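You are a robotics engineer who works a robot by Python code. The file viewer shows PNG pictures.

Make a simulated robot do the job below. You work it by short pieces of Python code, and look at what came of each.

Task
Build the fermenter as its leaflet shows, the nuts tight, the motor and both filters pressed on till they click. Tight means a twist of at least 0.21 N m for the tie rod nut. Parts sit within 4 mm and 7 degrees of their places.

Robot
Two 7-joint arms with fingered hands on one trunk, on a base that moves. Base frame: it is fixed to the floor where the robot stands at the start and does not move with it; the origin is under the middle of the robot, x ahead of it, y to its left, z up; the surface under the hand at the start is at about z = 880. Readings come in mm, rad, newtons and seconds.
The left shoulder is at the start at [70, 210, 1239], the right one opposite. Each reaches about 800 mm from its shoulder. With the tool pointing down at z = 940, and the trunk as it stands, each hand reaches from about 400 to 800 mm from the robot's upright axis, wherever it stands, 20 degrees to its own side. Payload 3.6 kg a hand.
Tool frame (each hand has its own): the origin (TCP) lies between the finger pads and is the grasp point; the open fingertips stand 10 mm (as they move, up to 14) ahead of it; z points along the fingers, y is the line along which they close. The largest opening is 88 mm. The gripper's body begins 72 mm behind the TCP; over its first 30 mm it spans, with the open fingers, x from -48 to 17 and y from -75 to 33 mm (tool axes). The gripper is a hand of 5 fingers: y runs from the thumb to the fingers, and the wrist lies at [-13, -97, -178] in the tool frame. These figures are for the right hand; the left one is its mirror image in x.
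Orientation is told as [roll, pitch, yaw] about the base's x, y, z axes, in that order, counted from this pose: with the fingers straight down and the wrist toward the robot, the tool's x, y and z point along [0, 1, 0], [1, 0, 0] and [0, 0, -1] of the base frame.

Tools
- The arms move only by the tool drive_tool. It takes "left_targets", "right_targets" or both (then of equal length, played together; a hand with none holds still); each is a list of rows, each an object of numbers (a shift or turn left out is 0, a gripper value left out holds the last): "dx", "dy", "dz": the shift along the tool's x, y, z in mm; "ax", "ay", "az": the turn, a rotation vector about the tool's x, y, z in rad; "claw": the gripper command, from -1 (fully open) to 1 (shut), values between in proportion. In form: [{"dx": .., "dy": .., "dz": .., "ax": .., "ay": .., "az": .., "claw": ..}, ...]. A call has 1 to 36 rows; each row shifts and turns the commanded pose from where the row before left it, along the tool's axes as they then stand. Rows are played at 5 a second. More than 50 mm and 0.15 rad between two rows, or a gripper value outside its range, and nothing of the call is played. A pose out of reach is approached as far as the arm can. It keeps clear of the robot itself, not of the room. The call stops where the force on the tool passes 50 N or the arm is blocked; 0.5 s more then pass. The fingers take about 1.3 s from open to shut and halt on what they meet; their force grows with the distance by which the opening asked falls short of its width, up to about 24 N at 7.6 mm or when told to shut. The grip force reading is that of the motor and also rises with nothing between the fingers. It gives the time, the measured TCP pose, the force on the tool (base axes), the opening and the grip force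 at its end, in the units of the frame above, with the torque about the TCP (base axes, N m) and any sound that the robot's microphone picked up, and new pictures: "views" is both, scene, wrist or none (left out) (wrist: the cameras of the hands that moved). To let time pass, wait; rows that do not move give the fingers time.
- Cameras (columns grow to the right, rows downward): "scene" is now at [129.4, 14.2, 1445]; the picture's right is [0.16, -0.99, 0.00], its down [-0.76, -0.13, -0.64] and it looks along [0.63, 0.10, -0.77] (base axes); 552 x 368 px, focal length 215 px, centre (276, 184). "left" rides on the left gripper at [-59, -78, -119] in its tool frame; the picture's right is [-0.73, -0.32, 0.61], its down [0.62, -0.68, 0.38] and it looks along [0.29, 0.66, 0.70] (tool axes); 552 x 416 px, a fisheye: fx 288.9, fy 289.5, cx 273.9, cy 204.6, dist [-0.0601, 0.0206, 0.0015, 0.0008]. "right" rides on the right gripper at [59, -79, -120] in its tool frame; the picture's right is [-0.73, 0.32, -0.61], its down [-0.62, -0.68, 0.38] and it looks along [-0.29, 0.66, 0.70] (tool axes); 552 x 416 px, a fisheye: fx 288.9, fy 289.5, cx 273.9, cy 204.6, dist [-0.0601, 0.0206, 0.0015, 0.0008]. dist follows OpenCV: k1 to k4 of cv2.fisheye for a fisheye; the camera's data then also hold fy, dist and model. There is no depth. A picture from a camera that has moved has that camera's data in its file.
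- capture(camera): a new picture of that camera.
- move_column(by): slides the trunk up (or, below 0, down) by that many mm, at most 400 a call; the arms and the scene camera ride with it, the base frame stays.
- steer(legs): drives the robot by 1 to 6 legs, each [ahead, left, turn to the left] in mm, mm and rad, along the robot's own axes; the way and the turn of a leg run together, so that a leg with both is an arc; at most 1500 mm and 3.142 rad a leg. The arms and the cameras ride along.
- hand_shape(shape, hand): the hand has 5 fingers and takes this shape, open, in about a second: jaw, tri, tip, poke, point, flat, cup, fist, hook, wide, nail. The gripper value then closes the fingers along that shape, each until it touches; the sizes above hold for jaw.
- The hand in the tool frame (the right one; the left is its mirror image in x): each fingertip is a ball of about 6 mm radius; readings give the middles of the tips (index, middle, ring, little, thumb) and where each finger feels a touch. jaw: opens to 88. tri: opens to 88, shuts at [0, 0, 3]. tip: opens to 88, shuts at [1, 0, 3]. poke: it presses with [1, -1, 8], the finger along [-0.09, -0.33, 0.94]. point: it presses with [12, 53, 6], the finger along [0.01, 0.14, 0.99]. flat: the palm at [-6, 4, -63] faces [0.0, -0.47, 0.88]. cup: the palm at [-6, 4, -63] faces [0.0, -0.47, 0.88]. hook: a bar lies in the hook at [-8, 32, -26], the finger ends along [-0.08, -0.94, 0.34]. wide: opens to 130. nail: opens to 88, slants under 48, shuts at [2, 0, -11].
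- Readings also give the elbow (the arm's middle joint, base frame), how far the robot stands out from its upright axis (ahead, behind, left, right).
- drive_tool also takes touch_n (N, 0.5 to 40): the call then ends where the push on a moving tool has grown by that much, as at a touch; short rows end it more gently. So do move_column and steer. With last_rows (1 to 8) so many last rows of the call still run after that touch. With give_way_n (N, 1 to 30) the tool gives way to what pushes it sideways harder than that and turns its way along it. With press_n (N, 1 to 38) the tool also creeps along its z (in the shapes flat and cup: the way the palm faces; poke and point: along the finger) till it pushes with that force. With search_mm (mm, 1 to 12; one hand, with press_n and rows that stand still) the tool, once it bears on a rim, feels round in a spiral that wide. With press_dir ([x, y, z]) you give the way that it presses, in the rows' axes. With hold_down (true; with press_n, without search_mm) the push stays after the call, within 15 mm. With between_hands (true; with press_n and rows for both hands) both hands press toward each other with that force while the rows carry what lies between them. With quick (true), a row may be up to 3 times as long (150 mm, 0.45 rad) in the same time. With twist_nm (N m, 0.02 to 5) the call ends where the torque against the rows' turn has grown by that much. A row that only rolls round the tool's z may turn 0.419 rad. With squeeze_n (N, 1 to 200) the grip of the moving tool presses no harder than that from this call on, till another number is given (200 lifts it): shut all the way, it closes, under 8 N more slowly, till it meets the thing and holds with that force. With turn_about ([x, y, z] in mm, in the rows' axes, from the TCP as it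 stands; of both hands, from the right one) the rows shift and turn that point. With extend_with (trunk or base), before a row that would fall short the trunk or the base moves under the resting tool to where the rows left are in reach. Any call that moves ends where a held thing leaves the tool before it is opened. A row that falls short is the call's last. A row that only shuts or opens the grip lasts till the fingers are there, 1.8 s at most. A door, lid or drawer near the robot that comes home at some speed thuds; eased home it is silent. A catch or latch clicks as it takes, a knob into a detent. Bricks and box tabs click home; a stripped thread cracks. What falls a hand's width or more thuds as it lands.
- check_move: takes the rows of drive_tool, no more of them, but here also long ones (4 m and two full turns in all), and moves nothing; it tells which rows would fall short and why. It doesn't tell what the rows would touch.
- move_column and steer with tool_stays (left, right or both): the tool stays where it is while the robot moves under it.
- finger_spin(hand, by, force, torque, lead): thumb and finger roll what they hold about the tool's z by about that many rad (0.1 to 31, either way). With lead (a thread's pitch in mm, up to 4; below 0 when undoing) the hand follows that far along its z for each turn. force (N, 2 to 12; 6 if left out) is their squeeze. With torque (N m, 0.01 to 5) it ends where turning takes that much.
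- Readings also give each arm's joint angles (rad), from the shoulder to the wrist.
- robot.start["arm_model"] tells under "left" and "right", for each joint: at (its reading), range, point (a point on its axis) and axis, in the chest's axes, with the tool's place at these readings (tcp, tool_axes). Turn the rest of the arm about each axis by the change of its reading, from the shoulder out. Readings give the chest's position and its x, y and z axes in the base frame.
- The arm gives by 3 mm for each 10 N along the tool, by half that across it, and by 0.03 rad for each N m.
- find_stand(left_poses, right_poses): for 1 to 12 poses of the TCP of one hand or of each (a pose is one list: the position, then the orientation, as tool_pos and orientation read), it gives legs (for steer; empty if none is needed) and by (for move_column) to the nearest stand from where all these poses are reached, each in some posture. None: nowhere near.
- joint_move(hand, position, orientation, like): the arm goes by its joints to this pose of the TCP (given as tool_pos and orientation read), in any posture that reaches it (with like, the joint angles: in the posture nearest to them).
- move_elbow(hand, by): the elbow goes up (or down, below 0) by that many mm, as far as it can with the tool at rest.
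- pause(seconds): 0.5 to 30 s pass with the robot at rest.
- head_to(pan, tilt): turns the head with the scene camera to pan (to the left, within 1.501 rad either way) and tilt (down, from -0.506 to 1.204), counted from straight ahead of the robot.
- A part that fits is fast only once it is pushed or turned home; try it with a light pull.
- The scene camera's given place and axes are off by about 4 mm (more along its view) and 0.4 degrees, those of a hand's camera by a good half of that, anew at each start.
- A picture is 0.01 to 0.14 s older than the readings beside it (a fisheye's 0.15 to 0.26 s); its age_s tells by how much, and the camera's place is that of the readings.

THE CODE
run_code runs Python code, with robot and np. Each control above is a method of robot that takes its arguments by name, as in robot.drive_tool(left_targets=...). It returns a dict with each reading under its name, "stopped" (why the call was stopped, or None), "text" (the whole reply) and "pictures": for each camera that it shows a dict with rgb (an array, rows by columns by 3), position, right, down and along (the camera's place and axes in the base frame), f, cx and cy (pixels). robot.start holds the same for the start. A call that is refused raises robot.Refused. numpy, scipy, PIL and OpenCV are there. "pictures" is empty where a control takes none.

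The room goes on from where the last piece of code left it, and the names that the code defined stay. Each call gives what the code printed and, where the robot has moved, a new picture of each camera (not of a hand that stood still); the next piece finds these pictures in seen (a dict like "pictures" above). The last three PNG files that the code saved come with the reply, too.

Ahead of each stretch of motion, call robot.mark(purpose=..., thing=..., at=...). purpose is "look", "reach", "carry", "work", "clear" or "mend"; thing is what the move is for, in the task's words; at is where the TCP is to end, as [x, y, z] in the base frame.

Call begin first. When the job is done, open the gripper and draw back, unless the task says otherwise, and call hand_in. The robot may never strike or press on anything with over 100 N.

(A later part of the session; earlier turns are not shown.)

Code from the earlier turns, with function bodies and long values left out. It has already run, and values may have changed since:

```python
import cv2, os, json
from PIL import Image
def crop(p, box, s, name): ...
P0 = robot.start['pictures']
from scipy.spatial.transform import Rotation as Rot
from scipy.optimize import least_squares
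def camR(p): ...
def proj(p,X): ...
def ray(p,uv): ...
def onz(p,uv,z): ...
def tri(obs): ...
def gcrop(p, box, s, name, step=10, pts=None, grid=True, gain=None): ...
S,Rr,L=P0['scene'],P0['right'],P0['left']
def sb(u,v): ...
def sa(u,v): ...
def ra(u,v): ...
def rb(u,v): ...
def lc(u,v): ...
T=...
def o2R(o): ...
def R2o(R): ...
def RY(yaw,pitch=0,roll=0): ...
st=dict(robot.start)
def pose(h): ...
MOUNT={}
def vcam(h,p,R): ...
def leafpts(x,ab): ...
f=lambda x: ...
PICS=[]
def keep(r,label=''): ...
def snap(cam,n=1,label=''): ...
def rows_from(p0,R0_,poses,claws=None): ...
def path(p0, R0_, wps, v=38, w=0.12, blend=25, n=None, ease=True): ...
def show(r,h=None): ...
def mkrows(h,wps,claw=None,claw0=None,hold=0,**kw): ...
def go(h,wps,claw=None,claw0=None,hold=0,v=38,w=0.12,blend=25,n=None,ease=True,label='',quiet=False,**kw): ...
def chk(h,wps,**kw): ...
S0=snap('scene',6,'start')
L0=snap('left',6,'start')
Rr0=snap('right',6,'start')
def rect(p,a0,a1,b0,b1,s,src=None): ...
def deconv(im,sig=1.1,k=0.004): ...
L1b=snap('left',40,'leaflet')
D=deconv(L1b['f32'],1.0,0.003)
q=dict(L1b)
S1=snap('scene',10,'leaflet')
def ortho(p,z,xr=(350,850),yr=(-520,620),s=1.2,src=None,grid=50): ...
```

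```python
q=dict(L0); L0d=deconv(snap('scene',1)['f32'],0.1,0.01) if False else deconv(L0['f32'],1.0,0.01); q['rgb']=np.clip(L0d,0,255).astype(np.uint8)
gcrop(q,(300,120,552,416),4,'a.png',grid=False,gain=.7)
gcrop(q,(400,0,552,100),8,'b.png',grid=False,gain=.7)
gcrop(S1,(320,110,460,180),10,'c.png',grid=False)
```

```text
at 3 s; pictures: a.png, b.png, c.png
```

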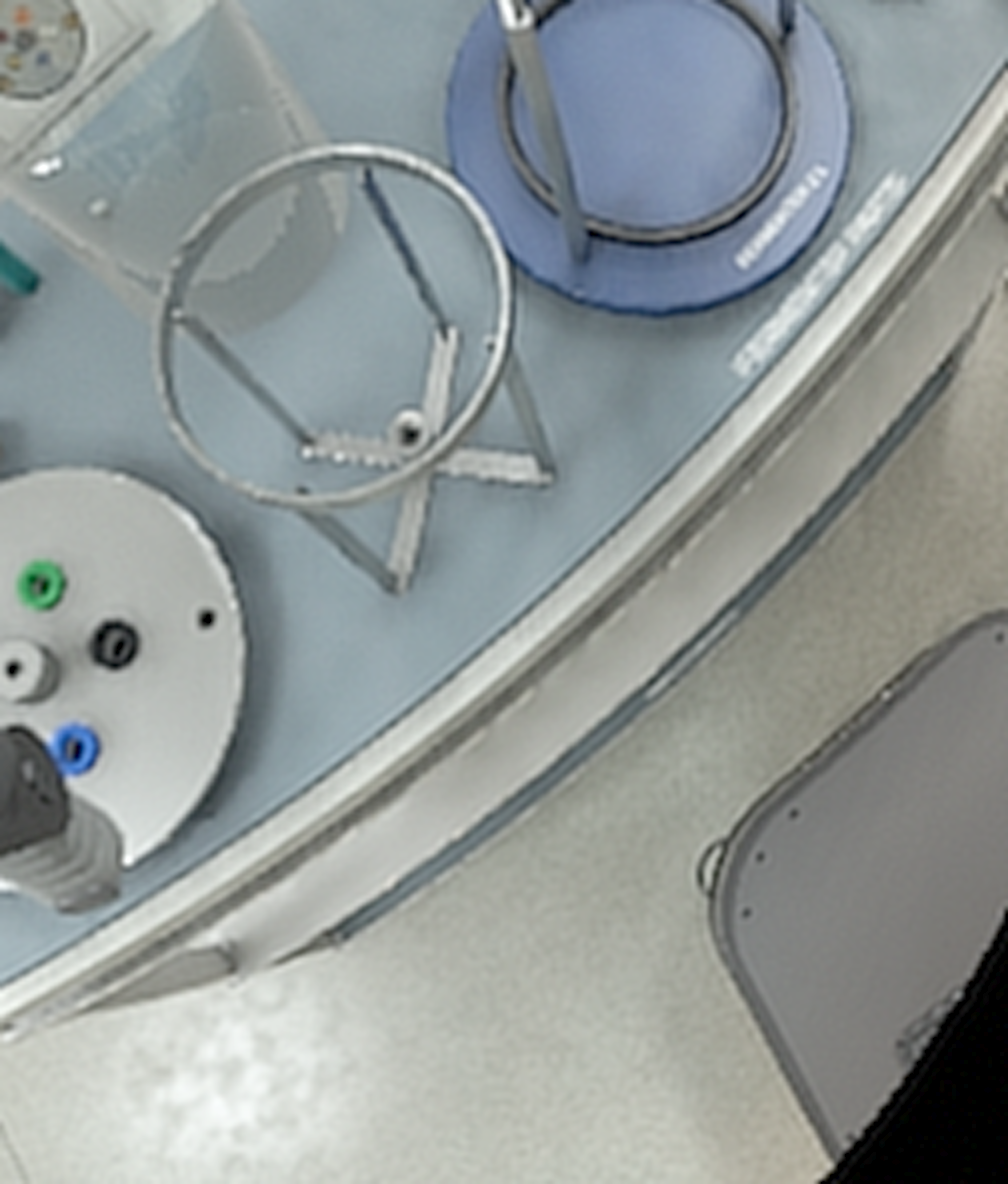

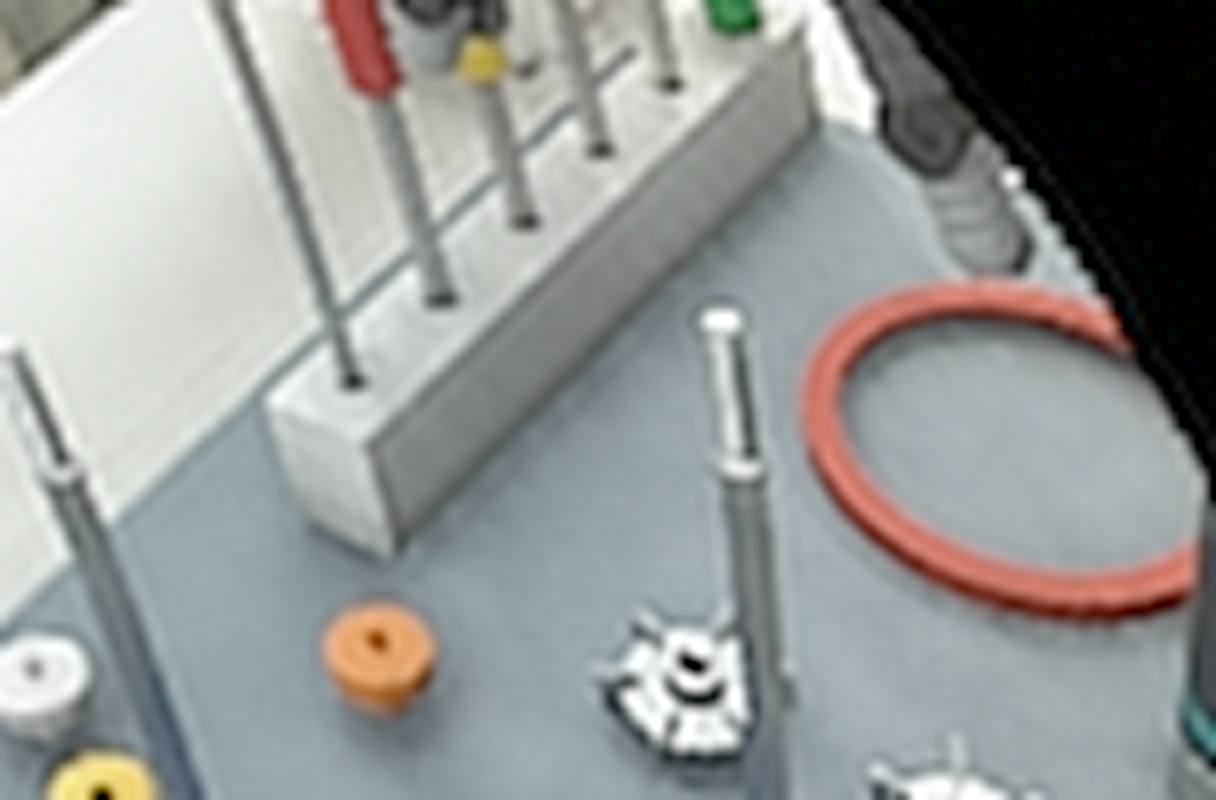

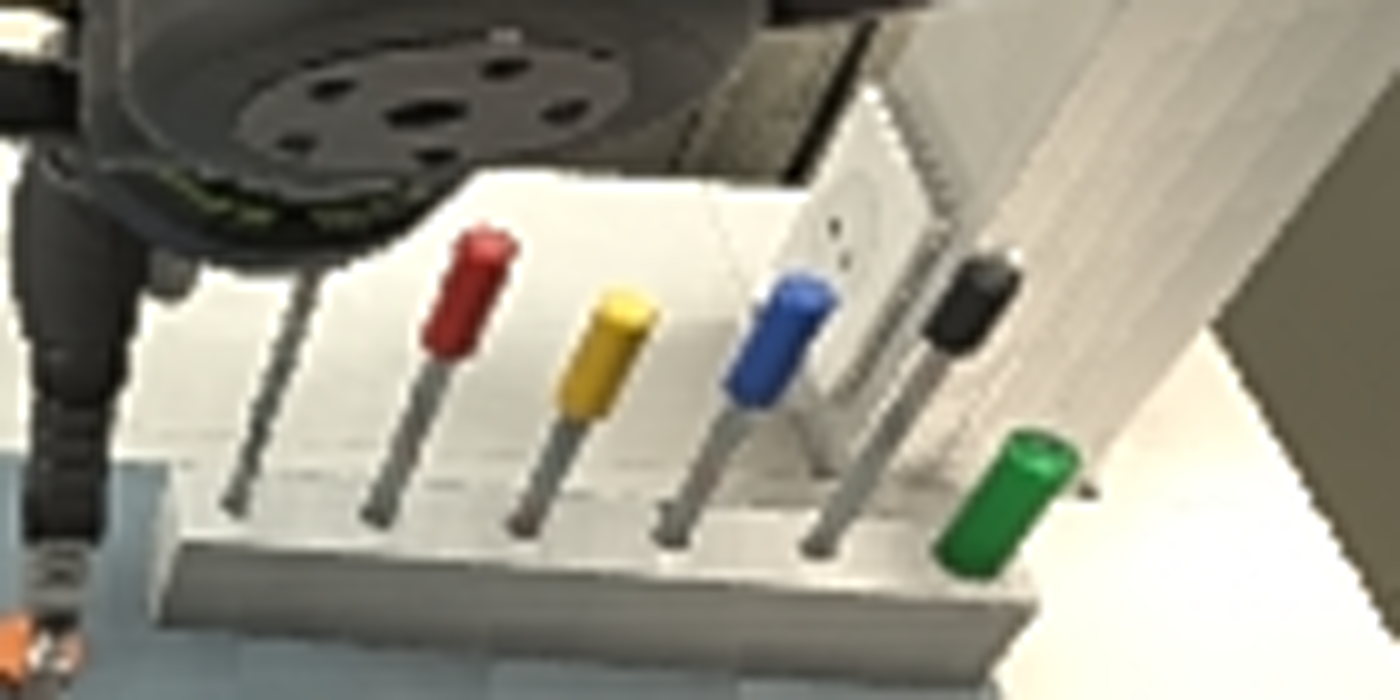

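```python
def sharp(p):
    if 'sh' not in p:
        src=p['f32'] if 'f32' in p else p['rgb'].astype(np.float32)
        p['sh']=deconv(src,1.0,0.008 if 'f32' in p else 0.04) if p['cam']=='left' else src
    return p['sh']
def view(p,box,s,name,pts=None,step=10,grid=True,gain=None,raw=False):
    q=dict(cc(p)); q['rgb']=np.clip(sharp(p) if not raw else p['rgb'],0,255).astype(np.uint8); gcrop(q,box,s,name,step,pts,grid,gain)
def viewat(p,X,half,s,name,pts=None,**kw):
    u,v=proj(cc(p),X)[0]; H,W=p['rgb'].shape[:2]
    x0=int(np.clip(u-half,0,W-2*half)); y0=int(np.clip(v-half,0,H-2*half))
    view(p,(x0,y0,x0+2*half,y0+2*half),s,name,pts,**kw)
def join(names,out,ax=1):
    ims=[np.array(Image.open(n)) for n in names]
    m=max(i.shape[1-ax] for i in ims)
    ims=[np.pad(i,((0,m-i.shape[0]),(0,4),(0,0)) if ax==1 else ((0,4),(0,m-i.shape[1]),(0,0))) for i in ims]
    for n in names: os.remove(n)
    Image.fromarray(np.concatenate(ims,ax)).save(out)
CAL={c:np.zeros(6) for c in('scene','left','right')}   # camera-frame shift (mm), rotvec (rad)
PCOR={}
def cc(p,cal=None,pc=None):
    cal=CAL[p['cam']] if cal is None else cal
    pc=PCOR.get(p['id'],np.zeros(6)) if pc is None else pc
    R=camR(p); d=cal+pc; R2=R@Rot.from_rotvec(d[3:]).as_matrix()
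    q={k:p[k] for k in p if k in('f','fy','cx','cy','dist','rgb','f32')}
    q.update(position=np.array(p['position'])+R@d[:3],right=R2[:,0],down=R2[:,1],along=R2[:,2]); return q
def circ(c,r,n=72,a0=0,a1=360):
    a=np.radians(np.linspace(a0,a1,n,endpoint=(a1-a0)<360)); return np.array(c,float)+np.c_[r*np.cos(a),r*np.sin(a),0*a]
def blob(p,uv,rad=3,sign=-1,it=4):
    g=sharp(p).mean(2); u,v=uv
    for _ in range(it):
        x0,y0=int(round(u)),int(round(v)); R_=int(rad)+2
        ys,xs=np.mgrid[y0-R_:y0+R_+1,x0-R_:x0+R_+1]; w=g[ys.clip(0,g.shape[0]-1),xs.clip(0,g.shape[1]-1)]*sign
        m=np.hypot(xs-u,ys-v)<=rad; lo,hi=np.percentile(w[m],30),w[m].max()
        ww=np.clip(w-(lo+hi)/2+.15*(hi-lo),0,None)*m; u,v=(ww*xs).sum()/ww.sum(),(ww*ys).sum()/ww.sum()
    return (round(float(u),2),round(float(v),2))
def l1(u,v): return (290+(u+.5)/5-.5,200+(v+.5)/5-.5)
OBS={}  # name -> list of (pic, uv)
mp={id(S):S0,id(Rr):Rr0,id(L):L0}
for k in ['nut1','nut2','nut3','teal','cage hub','plate hub','imp2']:
    OBS[k]=[(mp[id(p)],blob(mp[id(p)],uv,2.5 if p is S else 3)) for p,uv in T[k]]
for k in ['dot1','dot2','dot3']:
    OBS[k]=[(mp[id(p)],blob(mp[id(p)],uv,2.5,1)) for p,uv in T[k]]
for k in ['rod far sh','rod left sh','rod left top','rod right top','rod far top','white','orange','rackFL']:
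    OBS[k]=[(mp[id(p)],uv) for p,uv in T[k]]
for k,uv,sg in [('nut2',(569,487),-1),('nut3',(355,733),-1),('teal',(661,455),-1),('dot1',(226,488),1),('dot2',(467,507),1),('dot3',(922,518),1)]:
    OBS[k].append((L1b,blob(L1b,l1(*uv),3.5,sg)))
def sb2(u,v): return (120+(u+.5)/8-.5,125+(v+.5)/8-.5)
OBS['hole far']=[(S0,blob(S0,sb2(490,384),2.5)),(L0,blob(L0,lc(151,763),3)),(L1b,blob(L1b,l1(213,860),3.5))]
OBS['hole right']=[(S0,blob(S0,sb2(574,615),2.5)),(L0,blob(L0,lc(335,823),3))]
OBS['matBL']=[(S0,sb2(433,153)),(Rr0,ra(155,72)),(L1b,l1(203,331))]
for k,v in OBS.items(): print(k,[(p['id'],np.round(uv,1).tolist()) for p,uv in v],*tri(v))
```

```text
nut1 [(3, [297.8, 166.3]), (5, [186.0, 177.7]), (4, [412.3, 99.1])] [677.92  25.09 892.84] [[-0.0, 0.8], [0.9, -3.1], [1.2, 0.1]]
nut2 [(3, [208.0, 153.0]), (5, [60.4, 56.1]), (4, [289.5, 198.2]), (7, [403.2, 297.2])] [681.02 364.3  905.12] [[-0.8, 0.5], [-0.0, -2.6], [0.9, 0.2], [4.0, -0.4]]
nut3 [(3, [192.0, 165.5]), (5, [20.5, 65.2]), (4, [290.6, 232.4]), (7, [360.6, 346.5])] [609.05 395.06 906.29] [[-0.7, 0.4], [0.3, -2.9], [1.0, 0.3], [3.3, 0.5]]
teal [(5, [73.0, 54.7]), (4, [295.9, 181.2]), (7, [423.1, 290.8])] [681.7  329.26 928.76] [[-0.4, -2.0], [0.6, 1.2], [3.2, -0.6]]
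cage hub [(3, [226.2, 203.1]), (5, [5.5, 181.6]), (4, [402.0, 228.4])] [466.2  218.97 917.98] [[0.2, 0.7], [0.5, -4.4], [2.1, 0.6]]
plate hub [(3, [168.2, 188.1]), (4, [302.8, 286.8])] [488.92 412.48 925.12] [[0.0, -0.0], [-0.0, 0.1]]
imp2 [(3, [342.4, 215.2]), (5, [211.3, 332.5]), (4, [519.3, 102.0])] [ 492.02 -123.57  900.91] [[-0.2, 0.5], [-0.5, -4.5], [2.8, -0.2]]
dot1 [(3, [178.0, 153.0]), (5, [26.3, 33.6]), (4, [253.8, 236.2]), (7, [334.2, 297.2])] [667.7  478.36 901.02] [[-0.8, 0.3], [0.2, -2.5], [1.0, -0.1], [2.8, 0.4]]
dot2 [(3, [199.2, 155.0]), (5, [48.3, 52.1]), (4, [281.0, 210.9]), (7, [382.9, 301.0])] [674.81 397.38 897.47] [[-0.5, 0.2], [0.2, -2.5], [0.9, 0.7], [3.1, 0.2]]
dot3 [(3, [232.1, 157.0]), (5, [88.4, 85.4]), (4, [323.9, 171.2]), (7, [473.9, 303.2])] [685.88 274.64 892.94] [[-0.7, 0.7], [0.1, -3.0], [0.9, 0.7], [4.2, -1.4]]
rod far sh [(3, [294.4, 143.9]), (5, [200.1, 140.1]), (4, [407.3, 59.0])] [ 608.65   39.21 1050.62] [[0.4, 0.7], [0.3, -3.2], [0.7, 0.2]]
rod left sh [(3, [260.4, 170.4]), (5, [63.9, 167.6]), (4, [429.7, 125.0])] [ 485.05  112.01 1056.93] [[-0.0, 0.9], [1.2, -5.2], [1.8, 0.0]]
rod left top [(3, [259.6, 162.9]), (5, [64.9, 144.4]), (4, [423.3, 107.3])] [ 485.78  112.15 1086.4 ] [[0.1, -0.3], [1.6, -3.6], [2.4, 1.9]]
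rod right top [(5, [237.4, 274.6]), (4, [490.0, 39.7])] [ 499.55  -51.28 1079.69] [[0.8, -5.5], [2.9, 1.1]]
rod far top [(3, [295.1, 134.6]), (5, [214.6, 121.4]), (4, [401.3, 44.0])] [ 607.59   39.22 1083.19] [[0.4, 0.8], [-0.0, -2.5], [0.1, -0.2]]
white [(3, [304.6, 156.6]), (5, [210.1, 166.4]), (4, [403.7, 83.0])] [726.36   5.22 897.09] [[-0.1, 1.1], [1.1, -3.1], [1.0, -0.1]]
orange [(5, [223.4, 223.9]), (4, [447.0, 79.0])] [654.26 -68.33 892.12] [[0.8, -2.5], [1.7, 1.0]]
rackFL [(3, [335.4, 171.4]), (5, [246.6, 227.9]), (4, [448.0, 68.7])] [ 692.77 -111.6   873.41] [[-0.1, 1.0], [0.6, -3.6], [1.5, -0.2]]
hole far [(3, [181.0, 172.7]), (4, [290.0, 254.1]), (7, [332.5, 371.8])] [566.89 413.63 913.68] [[-0.6, -0.2], [-0.0, -0.2], [1.5, 0.7]]
hole right [(3, [191.4, 201.6]), (4, [351.3, 274.3])] [465.4  332.91 904.07] [[0.0, -0.0], [0.0, 0.0]]
matBL [(3, [173.7, 143.7]), (5, [38.4, 17.6]), (7, [330.2, 265.8])] [720.43 520.74 896.05] [[-0.0, 0.5], [-0.3, -2.3], [2.7, 0.5]]
at 3 s; pictures: none, as the robot has not moved
```

```python
SAMEZ=[['nut1','nut2','nut3'],['dot1','dot2','dot3'],['rod far sh','rod left sh'],['rod far top','rod left top','rod right top'],['hole far','hole right'],['white','orange']]
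SAMEXY=[['rod far sh','rod far top'],['rod left sh','rod left top']]
PRIOR={'matBL':(2,882,3),'rackFL':(2,882,4)}
FIX={}
def BA(verbose=True,psig=(1.0,0.002),pix=0.6):
    names=list(OBS); ids=sorted({p['id'] for v in OBS.values() for p,_ in v if p['cam']!='scene'})
    X0=np.array([LM[k] if k in LM else tri([(cc(p),uv) for p,uv in OBS[k]])[0] for k in names]); cams=['scene','left','right']
    x0=np.r_[np.concatenate([CAL[c] for c in cams]),np.concatenate([PCOR.get(i,np.zeros(6)) for i in ids]),X0.ravel()]
    ni=len(ids); ix={k:i for i,k in enumerate(names)}; byp={}
    for k in names:
        for p,uv in OBS[k]: byp.setdefault(p['id'],[]).append((ix[k],uv))
    def un(x): return {c:x[6*i:6*i+6] for i,c in enumerate(cams)},{j:x[18+6*i:24+6*i] for i,j in enumerate(ids)},x[18+6*ni:].reshape(-1,3)
    def f(x,parts=False):
        cal,pc,X=un(x); res=[]; d={}
        for j,l in byp.items():
            p=PICS[j]; e=proj(cc(p,cal[p['cam']],pc.get(j,np.zeros(6))),X[[i for i,_ in l]])-np.array([uv for _,uv in l]); d[j]=(l,e)
            e=e.ravel()/pix; res.append(np.sign(e)*np.sqrt(2*4*(np.sqrt(1+e*e/4)-1)))
        if parts: return d
        for c in cams: res.append(cal[c]/(np.r_[3,3,6,.006,.006,.006] if c=='scene' else np.r_[2,2,3.5,.004,.004,.004]))
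        for j in ids: res.append(pc[j]/np.r_[[psig[0]]*3,[psig[1]]*3])
        for g in SAMEZ:
            z=X[[ix[k] for k in g],2]; res.append((z-z.mean())/.3)
        for g in SAMEXY:
            z=X[[ix[k] for k in g],:2]; res.append((z-z.mean(0)).ravel()/.3)
        for k,(a,v,s) in PRIOR.items(): res.append(np.atleast_1d((X[ix[k],a]-v)/s))
        return np.concatenate(res)
    r=least_squares(f,x0,x_scale='jac'); cal,pc,X=un(r.x)
    CAL.update({c:cal[c].copy() for c in cams}); PCOR.update({j:pc[j].copy() for j in ids}); LM.update({k:X[ix[k]].copy() for k in names})
    if verbose:
        print('cost',r.cost,len(r.fun))
        for c in cams: print(c,CAL[c][:3],np.degrees(CAL[c][3:]))
        for j,(l,e) in f(r.x,True).items():
            print(j,PICS[j]['cam'],'rms %.2f'%np.sqrt((e**2).mean()),PCOR[j][:3] if j in PCOR else '',np.degrees(PCOR[j][3:]) if j in PCOR else '',[(names[i],ee.round(1).tolist()) for (i,_),ee in zip(l,e) if np.abs(ee).max()>1.3])
        if verbose>0: print({k:LM[k].round(1).tolist() for k in names})
LM={}
BA()
```

```text
cost 15.33103927618998 189
scene [ 2.49 -0.06  0.29] [-0.31 -0.21 -0.14]
left [ 1.46  1.21 -5.77] [ 0.02  0.32 -0.02]
right [-1.61 -0.84  1.09] [ 0.19  0.03 -0.02]
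3 scene rms 0.32   [('rod left top', [0.2, -1.4])]
5 right rms 0.18 [-0.4  -0.21  0.09] [ 0.05  0.01 -0.  ] []
4 left rms 0.23 [-0.21  0.44 -0.32] [-0.02  0.01  0.01] []
7 left rms 0.15 [ 0.58 -0.13 -0.15] [ 0.03  0.07 -0.01] []
{'nut1': [666.4, 25.6, 902.7], 'nut2': [679.3, 362.6, 902.7], 'nut3': [607.6, 394.3, 902.7], 'teal': [678.4, 324.6, 930.1], 'cage hub': [463.5, 217.3, 916.9], 'plate hub': [481.7, 408.1, 927.9], 'imp2': [487.9, -123.0, 904.3], 'dot1': [668.5, 480.7, 894.6], 'dot2': [673.8, 395.9, 894.6], 'dot3': [681.4, 271.0, 894.5], 'rod far sh': [597.0, 39.2, 1058.9], 'rod left sh': [481.2, 110.1, 1058.9], 'rod left top': [481.4, 110.1, 1090.5], 'rod right top': [490.6, -45.7, 1090.5], 'rod far top': [596.9, 39.2, 1090.4], 'white': [710.7, 6.9, 909.4], 'orange': [639.6, -62.3, 909.4], 'rackFL': [681.2, -107.8, 883.0], 'hole far': [565.6, 413.6, 906.5], 'hole right': [458.5, 329.1, 906.5], 'matBL': [726.1, 530.2, 884.1]}
at 3 s; pictures: none, as the robot has not moved
```

```python
def fitcirc_pts(obs,x0,fix={}):
    # obs: list of (pic, uv list); x=(cx,cy,z,r)
    fr=[i for i in range(4) if i not in fix]
    def full(y):
        x=np.array(x0,float); x[fr]=y
        for i,v in fix.items(): x[i]=v
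        return x
    rs=[(cc(p),np.array([ray(cc(p),uv) for uv in uvs])) for p,uvs in obs]
    def f(y):
        x=full(y); out=[]
        for c,d in rs:
            o=c['position']; t=(x[2]-o[2])/d[:,2]; q=o[:2]+d[:,:2]*t[:,None]
            out.append((np.linalg.norm(q-x[:2],axis=1)-x[3])*c['f']/t)
        return np.concatenate(out)
    r=least_squares(f,np.array(x0,float)[fr],loss='soft_l1',f_scale=.7); return full(r.x),np.sqrt(np.mean(r.fun**2))
rimo=[l1(*a) for a in [(497,470),(485,600),(490,720),(620,970),(700,1035),(700,175),(800,95),(900,45),(1000,20),(1100,12),(1200,22),(1290,60)]]
rimi=[l1(*a) for a in [(520,480),(510,600),(515,720),(560,850),(640,955),(730,1020),(900,68),(1000,43),(1100,35),(1200,45)]]
boti=[l1(*a) for a in [(790,850),(820,700),(880,620),(960,545),(1100,493),(1250,540),(820,970),(900,1055)]]
for z in (1040,1050,1055,1060):
    print(z,fitcirc_pts([(L1b,rimo)],[620,230,z,60],{2:z}),fitcirc_pts([(L1b,rimi)],[620,230,z,60],{2:z}))
for z in (884,888,892): print(z,fitcirc_pts([(L1b,boti)],[620,230,z,60],{2:z}))
botR=[ra(*a) for a in [(187,500),(205,555),(250,595),(320,613),(390,600),(440,565),(468,520)]]
print(fitcirc_pts([(Rr0,botR)],[620,230,883,60],{2:883}))
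seat_o=[rb(*a) for a in [(289,300),(310,200),(380,127),(480,102),(580,125),(670,210),(703,330),(690,420),(600,520),(510,543),(400,505),(320,415)]]
seat_i=[rb(*a) for a in [(305,300),(330,205),(390,148),(480,127),(570,148),(650,222),(680,330),(668,410),(590,503),(510,522),(410,490),(335,405)]]
base_o=[rb(*a) for a in [(213,300),(240,190),(370,65),(470,42),(580,65),(720,190),(767,350),(740,480),(620,605),(510,628),(380,595),(250,460)]]
for nm,o,z in(('seat o',seat_o,900),('seat i',seat_i,900),('base',base_o,894)): print(nm,fitcirc_pts([(Rr0,o)],[514,34,z,60],{2:z}))
cageS=[sb2(*a) for a in [(610,450),(640,360),(730,300),(830,288),(920,315),(972,385),(965,460),(900,530),(780,568),(680,555),(620,510)]]
cageL=[(300+(u+.5)/4-.5,120+(v+.5)/4-.5) for u,v in [(160,330),(200,230),(280,165),(370,148),(460,185),(508,280),(490,380),(420,465),(320,498),(220,470),(172,400)]]
cageR=[ra(*a) for a in [(20,317),(80,325),(130,365),(160,430),(160,500),(130,575),(70,650),(10,695)]]
print('cage',fitcirc_pts([(S0,cageS),(L0,cageL),(Rr0,cageR)],[463,217,1040,55]))
plS=[sb2(*a) for a in [(145,630),(190,520),(300,415),(400,370),(490,360),(580,380),(660,490),(610,620),(480,720),(340,757),(230,740),(165,690)]]
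plL=[(300+(u+.5)/4-.5,120+(v+.5)/4-.5) for u,v in [(10,477),(70,468),(150,490),(215,555),(245,650),(228,750),(175,830)]]
plL1=[l1(*a) for a in [(10,828),(80,805),(160,799),(260,820),(340,875),(400,960),(435,1060)]]
print('plate',fitcirc_pts([(S0,plS),(L0,plL),(L1b,plL1)],[481,408,906,95]))
```

```text
1040 (array([ 632.12,  226.2 , 1040.  ,   66.49]), np.float64(1.089304546271112)) (array([ 631.33,  225.15, 1040.  ,   63.32]), np.float64(1.1421200611448905))
1050 (array([ 628.08,  223.95, 1050.  ,   62.28]), np.float64(1.0893045420015997)) (array([ 627.33,  222.96, 1050.  ,   59.31]), np.float64(1.1421200302416508))
1055 (array([ 626.06,  222.82, 1055.  ,   60.17]), np.float64(1.089304546143453)) (array([ 625.34,  221.86, 1055.  ,   57.31]), np.float64(1.1421200326027556))
1060 (array([ 624.04,  221.7 , 1060.  ,   58.07]), np.float64(1.0893045362011855)) (array([ 623.34,  220.77, 1060.  ,   55.31]), np.float64(1.1421201603787778))
884 (array([630.42, 224.55, 884.  ,  62.1 ]), np.float64(0.4982193230262151))
888 (array([629.63, 224.12, 888.  ,  61.31]), np.float64(0.49821932338147235))
892 (array([628.83, 223.69, 892.  ,  60.52]), np.float64(0.4982193196959253))
(array([631.65, 226.12, 883.  ,  64.27]), np.float64(0.06434567085700355))
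seat o (array([517.75,  35.19, 900.  ,  74.1 ]), np.float64(0.5435135743562042))
seat i (array([515.68,  35.41, 900.  ,  66.48]), np.float64(0.5921458556452946))
base (array([516.23,  34.64, 894.  , 100.51]), np.float64(0.44518931975026127))
cage (array([ 462.38,  215.71, 1035.91,   58.34]), np.float64(0.5427687349759405))
plate (array([481.47, 409.65, 907.63,  98.12]), np.float64(0.7519525901065245))
at 3 s; pictures: none, as the robot has not moved
```

```python
def toolcam(p):
    c=cc(p); R=p['tR']; q=dict(c); q['position']=R.T@(c['position']-p['tp'])
    for k in('right','down','along'): q[k]=R.T@c[k]
    return q
def tipsW(p): return p['tp']+np.array(p['tips'])@p['tR'].T
def sph(p,X,r,n=24):
    d=X-cc(p)['position']; d/=np.linalg.norm(d); a=np.cross(d,[0,0,1.]); a/=np.linalg.norm(a); b=np.cross(d,a)
    t=np.linspace(0,2*np.pi,n,endpoint=False); return X+r*(np.outer(np.cos(t),a)+np.outer(np.sin(t),b))
view(Rr0,(200,130,420,370),5,'a.png',np.vstack([sph(Rr0,X,6) for X in tipsW(Rr0)]),gain=.6,step=20)
view(L1b,(130,130,350,370),5,'b.png',np.vstack([sph(L1b,X,6) for X in tipsW(L1b)]),gain=.6,step=20)
def planeview(p,x0,s=6):
    c=toolcam(p); zs=np.arange(-100,20,1/s); ys=np.arange(-80,80,1/s); Y,Z=np.meshgrid(ys,zs)
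    u=proj(c,np.c_[np.full(Y.size,x0),Y.ravel(),Z.ravel()]).astype(np.float32).reshape(*Y.shape,2)
    im=np.clip(255*(np.clip(cv2.remap(sharp(p),u[...,0],u[...,1],cv2.INTER_CUBIC),0,255)/255)**.6,0,255).astype(np.uint8)
    for y in range(-80,80,10):
        cv2.putText(im,str(y),(int((y+80)*s)-8,12),0,.4,(255,0,0),1)
        for z in range(-100,20,10): cv2.circle(im,(int((y+80)*s),int((z+100)*s)),1,(255,0,255),-1)
    for z in range(-90,20,10): cv2.putText(im,str(z),(2,int((z+100)*s)+4),0,.4,(255,0,0),1)
    return im
Image.fromarray(planeview(Rr0,5)).save('c.png')
```

```text
at 3 s; pictures: a.png, b.png, c.png
```

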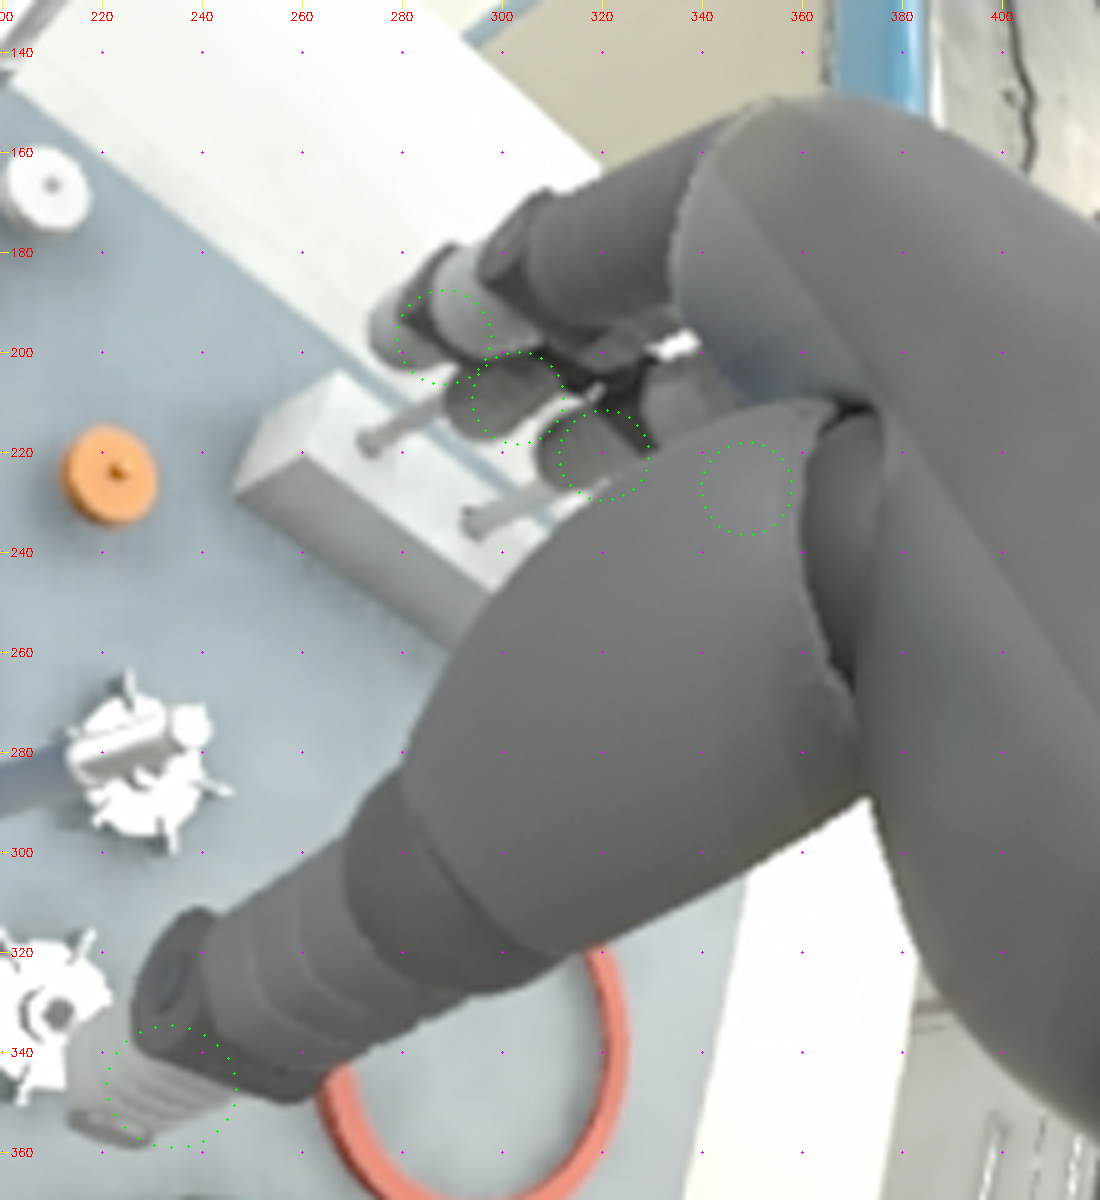

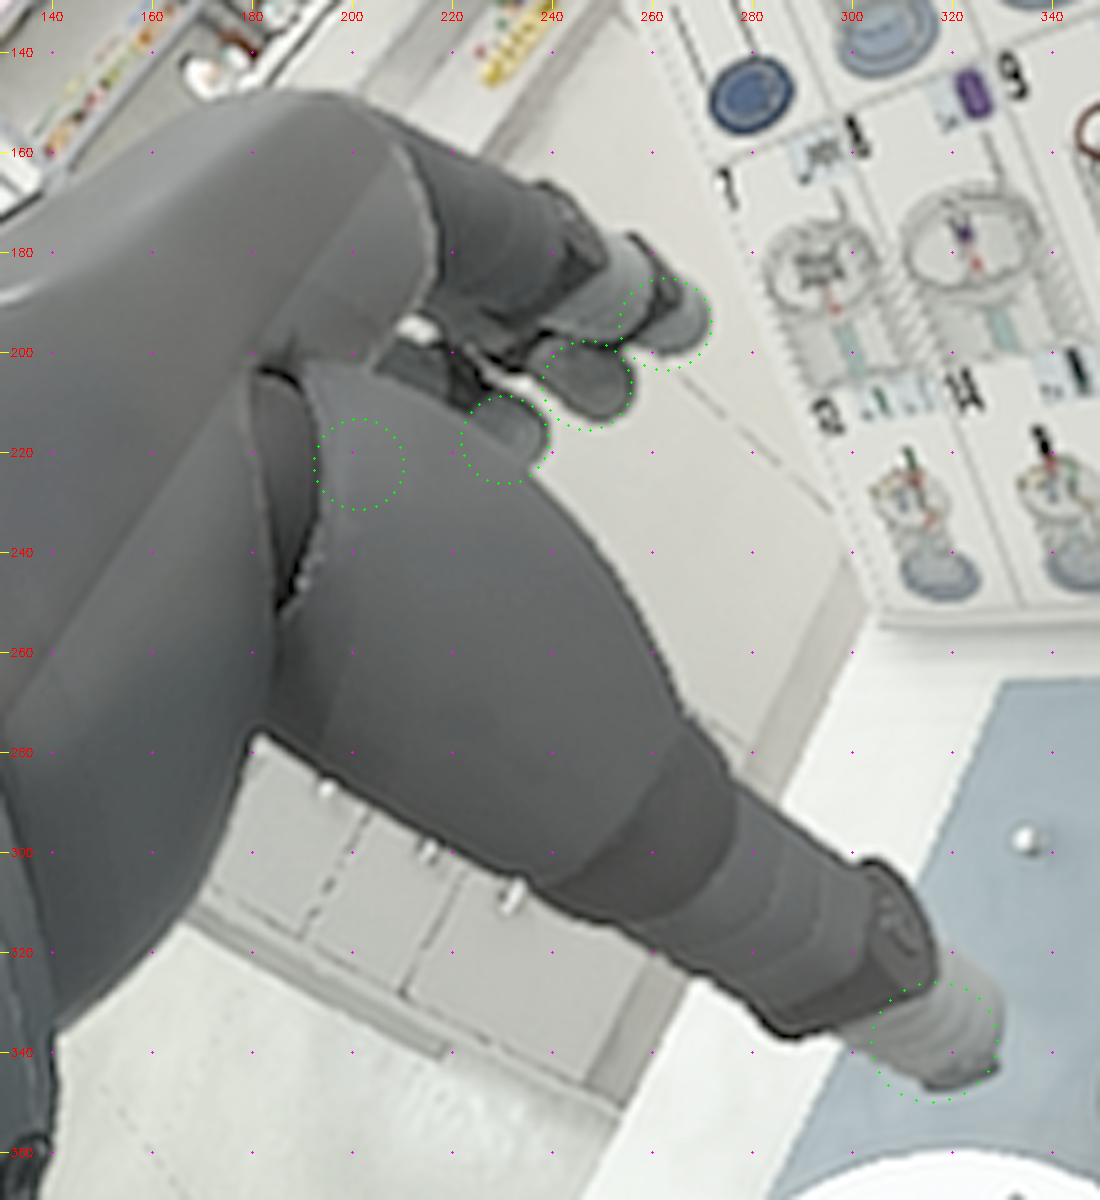

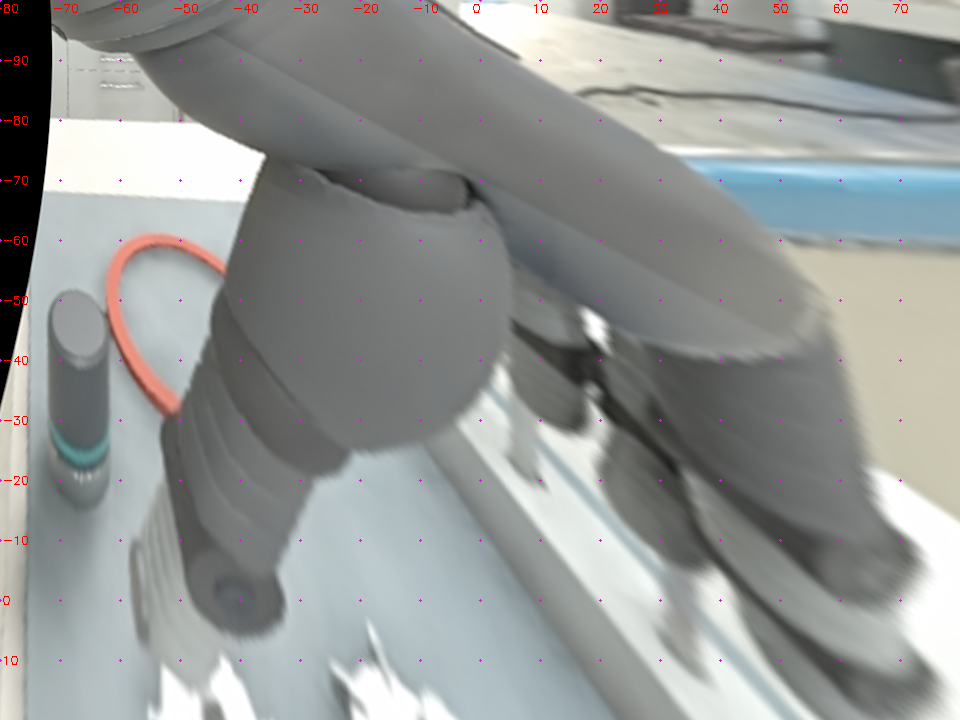

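```python
MOUNT['left']=(np.array([-59,-78.5,-119.5]),MOUNT['left'][1]); MOUNT['right']=(np.array([59,-78.5,-119.5]),MOUNT['right'][1])
Mx=np.diag([-1.,1,1]); Fx=np.diag([-1.,1,1])
Rl=[p['tR'].T@camR(p) for p in (L0,L1b)]; Rr_=[p['tR'].T@camR(p) for p in (Rr0,)]
print(Rl[0].round(4),Rl[1].round(4),(Mx@Rr_[0]@Fx).round(4),sep='\n')
Rm=Rot.from_matrix(Rl+[Mx@Rr_[0]@Fx]).mean().as_matrix(); MOUNT['left']=(MOUNT['left'][0],Rm); MOUNT['right']=(MOUNT['right'][0],Mx@Rm@Fx)
def tcam(h,cal=None):
    c=dict(P0[h]); Rc=MOUNT[h][1]; c.update(position=MOUNT[h][0],right=Rc[:,0],down=Rc[:,1],along=Rc[:,2],cam=h,id=-1)
    return cc(c,CAL[h] if cal is None else cal,np.zeros(6))
def tcp_of(p):
    h=p['cam']; R=camR(p)@MOUNT[h][1].T; return np.array(p['position'])-R@MOUNT[h][0],R
# hand-frame observations: (right-hand coords or None, sigma, uv right, uv left)
HAND=[((5,49.3,2.3),1.2,(280.7,196),(264,193)),((-9,50.3,2.7),1.2,(296,209.5),(248.3,206)),((-23,50,-.3),1.2,(314.3,220.5),(231.5,216.5)),((0,-49.8,1),1.2,(225.5,347),(318,336)),
      ((10,-45,-10),15,(233.5,325),(309.5,316)),((10,-38,-72),15,(373,289),(181,276)),((15,-10,-72),15,(375,211),(180,203)),((10,55,-15),15,(309,167.5),(238.5,166)),((5,-45,-35),15,(280,283),(267,275))]
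HL=np.array([h[0] for h in HAND],float)
def BA(verbose=True,psig=(0.8,0.0015),pix=0.6):
    global HL
    names=list(OBS); ids=sorted({p['id'] for v in OBS.values() for p,_ in v if p['cam']!='scene' or p['label']!='start'})
    X0=np.array([LM[k] if k in LM else tri([(cc(p),uv) for p,uv in OBS[k]])[0] for k in names]); cams=['scene','left','right']
    x0=np.r_[np.concatenate([CAL[c] for c in cams]),np.concatenate([PCOR.get(i,np.zeros(6)) for i in ids]),X0.ravel(),HL.ravel()]
    ni=len(ids); ix={k:i for i,k in enumerate(names)}; byp={}; nh=len(HAND)*3
    for k in names:
        for p,uv in OBS[k]: byp.setdefault(p['id'],[]).append((ix[k],uv))
    def un(x): return {c:x[6*i:6*i+6] for i,c in enumerate(cams)},{j:x[18+6*i:24+6*i] for i,j in enumerate(ids)},x[18+6*ni:-nh].reshape(-1,3),x[-nh:].reshape(-1,3)
    rob=lambda e: np.sign(e)*np.sqrt(8*(np.sqrt(1+e*e/4)-1))
    def f(x,parts=False):
        cal,pc,X,Hh=un(x); res=[]; d={}
        for j,l in byp.items():
            p=PICS[j]; e=proj(cc(p,cal[p['cam']],pc.get(j,np.zeros(6))),X[[i for i,_ in l]])-np.array([uv for _,uv in l]); d[j]=(l,e)
            res.append(rob(e.ravel()/pix))
        er=proj(tcam('right',cal['right']),Hh)-np.array([h[2] for h in HAND]); el=proj(tcam('left',cal['left']),Hh@Mx)-np.array([h[3] for h in HAND])
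        if parts: return d,er,el
        res+=[rob(er.ravel()/1.),rob(el.ravel()/1.),((Hh-np.array([h[0] for h in HAND]))/np.array([h[1] for h in HAND])[:,None]).ravel()]
        for c in cams: res.append(cal[c]/(np.r_[3,3,6,.006,.006,.006] if c=='scene' else np.r_[2.5,2.5,4,.004,.004,.004]))
        for j in ids: res.append(pc[j]/np.r_[[psig[0]]*3,[psig[1]]*3])
        for g in SAMEZ:
            z=X[[ix[k] for k in g],2]; res.append((z-z.mean())/.3)
        for g in SAMEXY:
            z=X[[ix[k] for k in g],:2]; res.append((z-z.mean(0)).ravel()/.3)
        for k,(a,v,s) in PRIOR.items(): res.append(np.atleast_1d((X[ix[k],a]-v)/s))
        return np.concatenate(res)
    r=least_squares(f,x0,x_scale='jac',max_nfev=30); cal,pc,X,HL=un(r.x)
    CAL.update({c:cal[c].copy() for c in cams}); PCOR.update({j:pc[j].copy() for j in ids}); LM.update({k:X[ix[k]].copy() for k in names})
    if verbose:
        print('cost',r.cost,len(r.fun))
        for c in cams: print(c,CAL[c][:3],np.degrees(CAL[c][3:]))
        d,er,el=f(r.x,True); print('hand rms',np.sqrt((er**2).mean()),np.sqrt((el**2).mean()),HL[:4].round(1).tolist())
        for j,(l,e) in d.items():
            print(j,PICS[j]['cam'],'rms %.2f'%np.sqrt((e**2).mean()),PCOR[j][:3] if j in PCOR else '',np.degrees(PCOR[j][3:]) if j in PCOR else '',[(names[i],ee.round(1).tolist()) for (i,_),ee in zip(l,e) if np.abs(ee).max()>1.3])
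        print({k:LM[k].round(1).tolist() for k in names})
BA()
for p in (L0,L1b,Rr0): print(tcp_of(p)[0]-p['tp'],np.degrees(R2o(tcp_of(p)[1])-R2o(p['tR'])))
for z in (1040,1045,1050):
    print(z,fitcirc_pts([(L1b,rimo)],[620,230,z,60],{2:z}),fitcirc_pts([(L1b,rimi)],[620,230,z,60],{2:z}))
for z in (884,888): print(z,fitcirc_pts([(L1b,boti)],[620,230,z,60],{2:z}))
print(fitcirc_pts([(Rr0,botR)],[620,230,883,60],{2:883}))
for nm,o,z in(('seat o',seat_o,900),('seat i',seat_i,900),('base',base_o,894)): print(nm,fitcirc_pts([(Rr0,o)],[514,34,z,60],{2:z}))
print('cage',fitcirc_pts([(S0,cageS),(L0,cageL),(Rr0,cageR)],[463,217,1040,55]))
print('plate',fitcirc_pts([(S0,plS),(L0,plL),(L1b,plL1)],[481,408,906,95]))
```

```text
[[-0.73  0.62  0.29]
 [-0.32 -0.68  0.66]
 [ 0.61  0.38  0.7 ]]
[[-0.73  0.62  0.29]
 [-0.32 -0.68  0.66]
 [ 0.61  0.39  0.69]]
[[-0.73  0.62  0.29]
 [-0.32 -0.68  0.66]
 [ 0.61  0.38  0.7 ]]
cost 23.4354840569434 252
scene [ 2.78 -0.72 -2.2 ] [-0.29 -0.16 -0.18]
left [-0.57  0.58 -7.57] [ 0.06  0.46 -0.06]
right [ 0.23 -1.14 -0.3 ] [ 0.17  0.12 -0.08]
hand rms 0.4649958033848462 0.3679391656248744 [[5.9, 49.3, 2.7], [-8.6, 50.1, 3.2], [-22.5, 50.1, -0.1], [0.3, -50.8, 1.3]]
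3 scene rms 0.33   [('rod left top', [0.2, -1.5])]
5 right rms 0.18 [-0.39 -0.25 -0.21] [ 0.03 -0.03 -0.01] []
4 left rms 0.23 [ 0.07  0.46 -0.16] [-0.02  0.    0.02] []
7 left rms 0.16 [ 0.65 -0.29 -0.12] [ 0.03  0.06 -0.02] []
{'nut1': [666.5, 24.5, 904.4], 'nut2': [679.0, 361.7, 904.4], 'nut3': [607.3, 393.4, 904.4], 'teal': [678.1, 323.8, 931.9], 'cage hub': [463.3, 216.5, 918.2], 'plate hub': [481.8, 407.8, 928.9], 'imp2': [487.7, -124.4, 906.3], 'dot1': [668.2, 479.8, 896.2], 'dot2': [673.5, 395.0, 896.2], 'dot3': [681.1, 270.0, 896.2], 'rod far sh': [597.3, 38.3, 1060.7], 'rod left sh': [481.2, 109.4, 1060.6], 'rod left top': [481.3, 109.4, 1092.4], 'rod right top': [490.7, -46.9, 1092.3], 'rod far top': [597.2, 38.3, 1092.2], 'white': [710.7, 5.7, 911.4], 'orange': [639.6, -63.6, 911.4], 'rackFL': [682.1, -109.7, 883.9], 'hole far': [565.1, 412.8, 908.3], 'hole right': [458.1, 328.4, 908.3], 'matBL': [726.8, 530.7, 884.5]}
[0.94 2.   2.23] [ 0.09 -0.02 -0.  ]
[0.3  2.41 1.13] [-0.03 -0.09 -0.02]
[-0.28  0.61  0.19] [ 0.05  0.11 -0.02]
1040 (array([ 632.31,  225.83, 1040.  ,   67.57]), np.float64(1.0803153182953749)) (array([ 631.5 ,  224.76, 1040.  ,   64.36]), np.float64(1.1323430668455))
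1045 (array([ 630.28,  224.71, 1045.  ,   65.46]), np.float64(1.0803153196936643)) (array([ 629.5 ,  223.68, 1045.  ,   62.35]), np.float64(1.1323431688895658))
1050 (array([ 628.25,  223.6 , 1050.  ,   63.36]), np.float64(1.080315286219691)) (array([ 627.5 ,  222.6 , 1050.  ,   60.35]), np.float64(1.1323431174368905))
884 (array([630.21, 223.63, 884.  ,  62.61]), np.float64(0.4979650265102688))
888 (array([629.41, 223.2 , 888.  ,  61.82]), np.float64(0.4979650288322112))
(array([632.61, 226.06, 883.  ,  64.64]), np.float64(0.06639037749967291))
seat o (array([518.21,  34.03, 900.  ,  74.59]), np.float64(0.5394584147186777))
seat i (array([516.12,  34.26, 900.  ,  66.92]), np.float64(0.5903197510196542))
base (array([516.67,  33.46, 894.  , 101.16]), np.float64(0.44181000833903417))
cage (array([ 462.35,  215.24, 1037.41,   58.44]), np.float64(0.5177759885119539))
plate (array([481.03, 408.91, 909.45,  98.09]), np.float64(0.7574693095418404))
at 3 s; pictures: none, as the robot has not moved
```

```python
def pose(h):
    return np.array(st[h+'_tool_pos'],float), o2R(st[h+'_orientation'])
def go2(lw,rw,lclaw=None,rclaw=None,lclaw0=None,rclaw0=None,hold=0,v=38,w=0.12,blend=25,label='',**kw):
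    n=max(len(path(*pose('left'),lw,v=v,w=w)),len(path(*pose('right'),rw,v=v,w=w)))
    a=mkrows('left',lw,lclaw,lclaw0,hold,v=v,w=w,blend=blend,n=n); b=mkrows('right',rw,rclaw,rclaw0,hold,v=v,w=w,blend=blend,n=n)
    r=keep(robot.drive_tool(left_targets=a,right_targets=b,**kw),label); show(r); return r
def tcp_for(X,R,off): return np.array(X,float)-R@np.array(off,float)
def cw(w,full=88): return float(np.clip(1-2*w/full,-1,1))
VC=np.array([630.5,224.5]); Rv=RY(0,8,0); OFFV=np.array([7,2.5,-8])
pv=tcp_for([*VC,1090],Rv,OFFV); print(pv)
chk('left',[(pv,Rv),(pv-[0,0,70],Rv)])
chk('right',[((600,-175,1185),RY(45))])
robot.mark(purpose='reach',thing='glass vessel',at=[round(pv[0]),round(pv[1]),1015])
r=keep(robot.hand_shape(shape='wide',hand='left')); print(st['left_fingertips'],st['left_grip_width'])
r=go2([(pv,Rv)],[((600,-175,1185),RY(45))],lclaw=cw(68,130))
print(st['left_fingertips'])
L2=snap('left',12,'over vessel'); R2=snap('right',6,'park'); S2=snap('scene',6,'park')
for p in (L2,R2): print(tcp_of(p)[0]-p['tp'],np.degrees(R2o(tcp_of(p)[1])-R2o(p['tR'])))
view(L2,(150,0,552,416),3,'a.png',np.vstack([circ([*VC,1047],64.5),circ([*VC,1047],61.5),circ([*VC,888],61.5)]),step=20)
view(R2,(0,0,400,416),3,'b.png',np.array(list(LM.values())),step=20)
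view(S2,(240,80,480,270),5,'c.png',step=20)
```

```text
[ 626.91  217.5  1082.43]
every row is in reach
left fingertips at the last pose, as now bent (base frame): [[674.0, 212.0, 1005.0], [674.0, 226.0, 1004.0], [675.0, 240.0, 1007.0], [675.0, 253.0, 1023.0], [576.0, 217.0, 1020.0]]
every row is in reach
right fingertips at the last pose, as now bent (base frame): [[630.0, -137.0, 1184.0], [641.0, -146.0, 1183.0], [651.0, -156.0, 1186.0], [659.0, -167.0, 1202.0], [564.0, -210.0, 1184.0]]
[[-4.9, 67.2, -6.4], [9.5, 68.6, -9.5], [23.4, 68.4, -11.0], [38.4, 61.9, -28.4], [1.2, -69.5, -12.8]] 118.8
left pos [625.6, 219.0, 1084.0] ori [0.1 7.7 0.2] F [0.1, 0.8, -0.3] T [-0.02, 0.0, -0.02] w 67.2 gf 0.1
right pos [598.4, -174.2, 1185.5] ori [ 0.3 -0.2 45.1] F [-0.9, -0.1, 0.0] T [0.0, -0.01, 0.03] w 87.7 gf 0.0
t 7.6 stopped: None ["left joints allow a turn about the tool's z of: [0.873, -0.349]", "right joints allow a turn about the tool's z of: [1.92, -0.698]"]
[[-4.8, 38.2, 3.9], [8.5, 40.4, 2.6], [23.1, 40.3, 0.3], [35.9, 42.3, -13.2], [0.5, -41.2, 1.6]]
[-0.58 -0.51 -0.02] [-0.02  0.08 -0.22]
[-0.8  -2.42  0.93] [ 0.04  0.03 -0.02]
at 8 s; pictures: scene, right, left, a.png, b.png, c.png
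```

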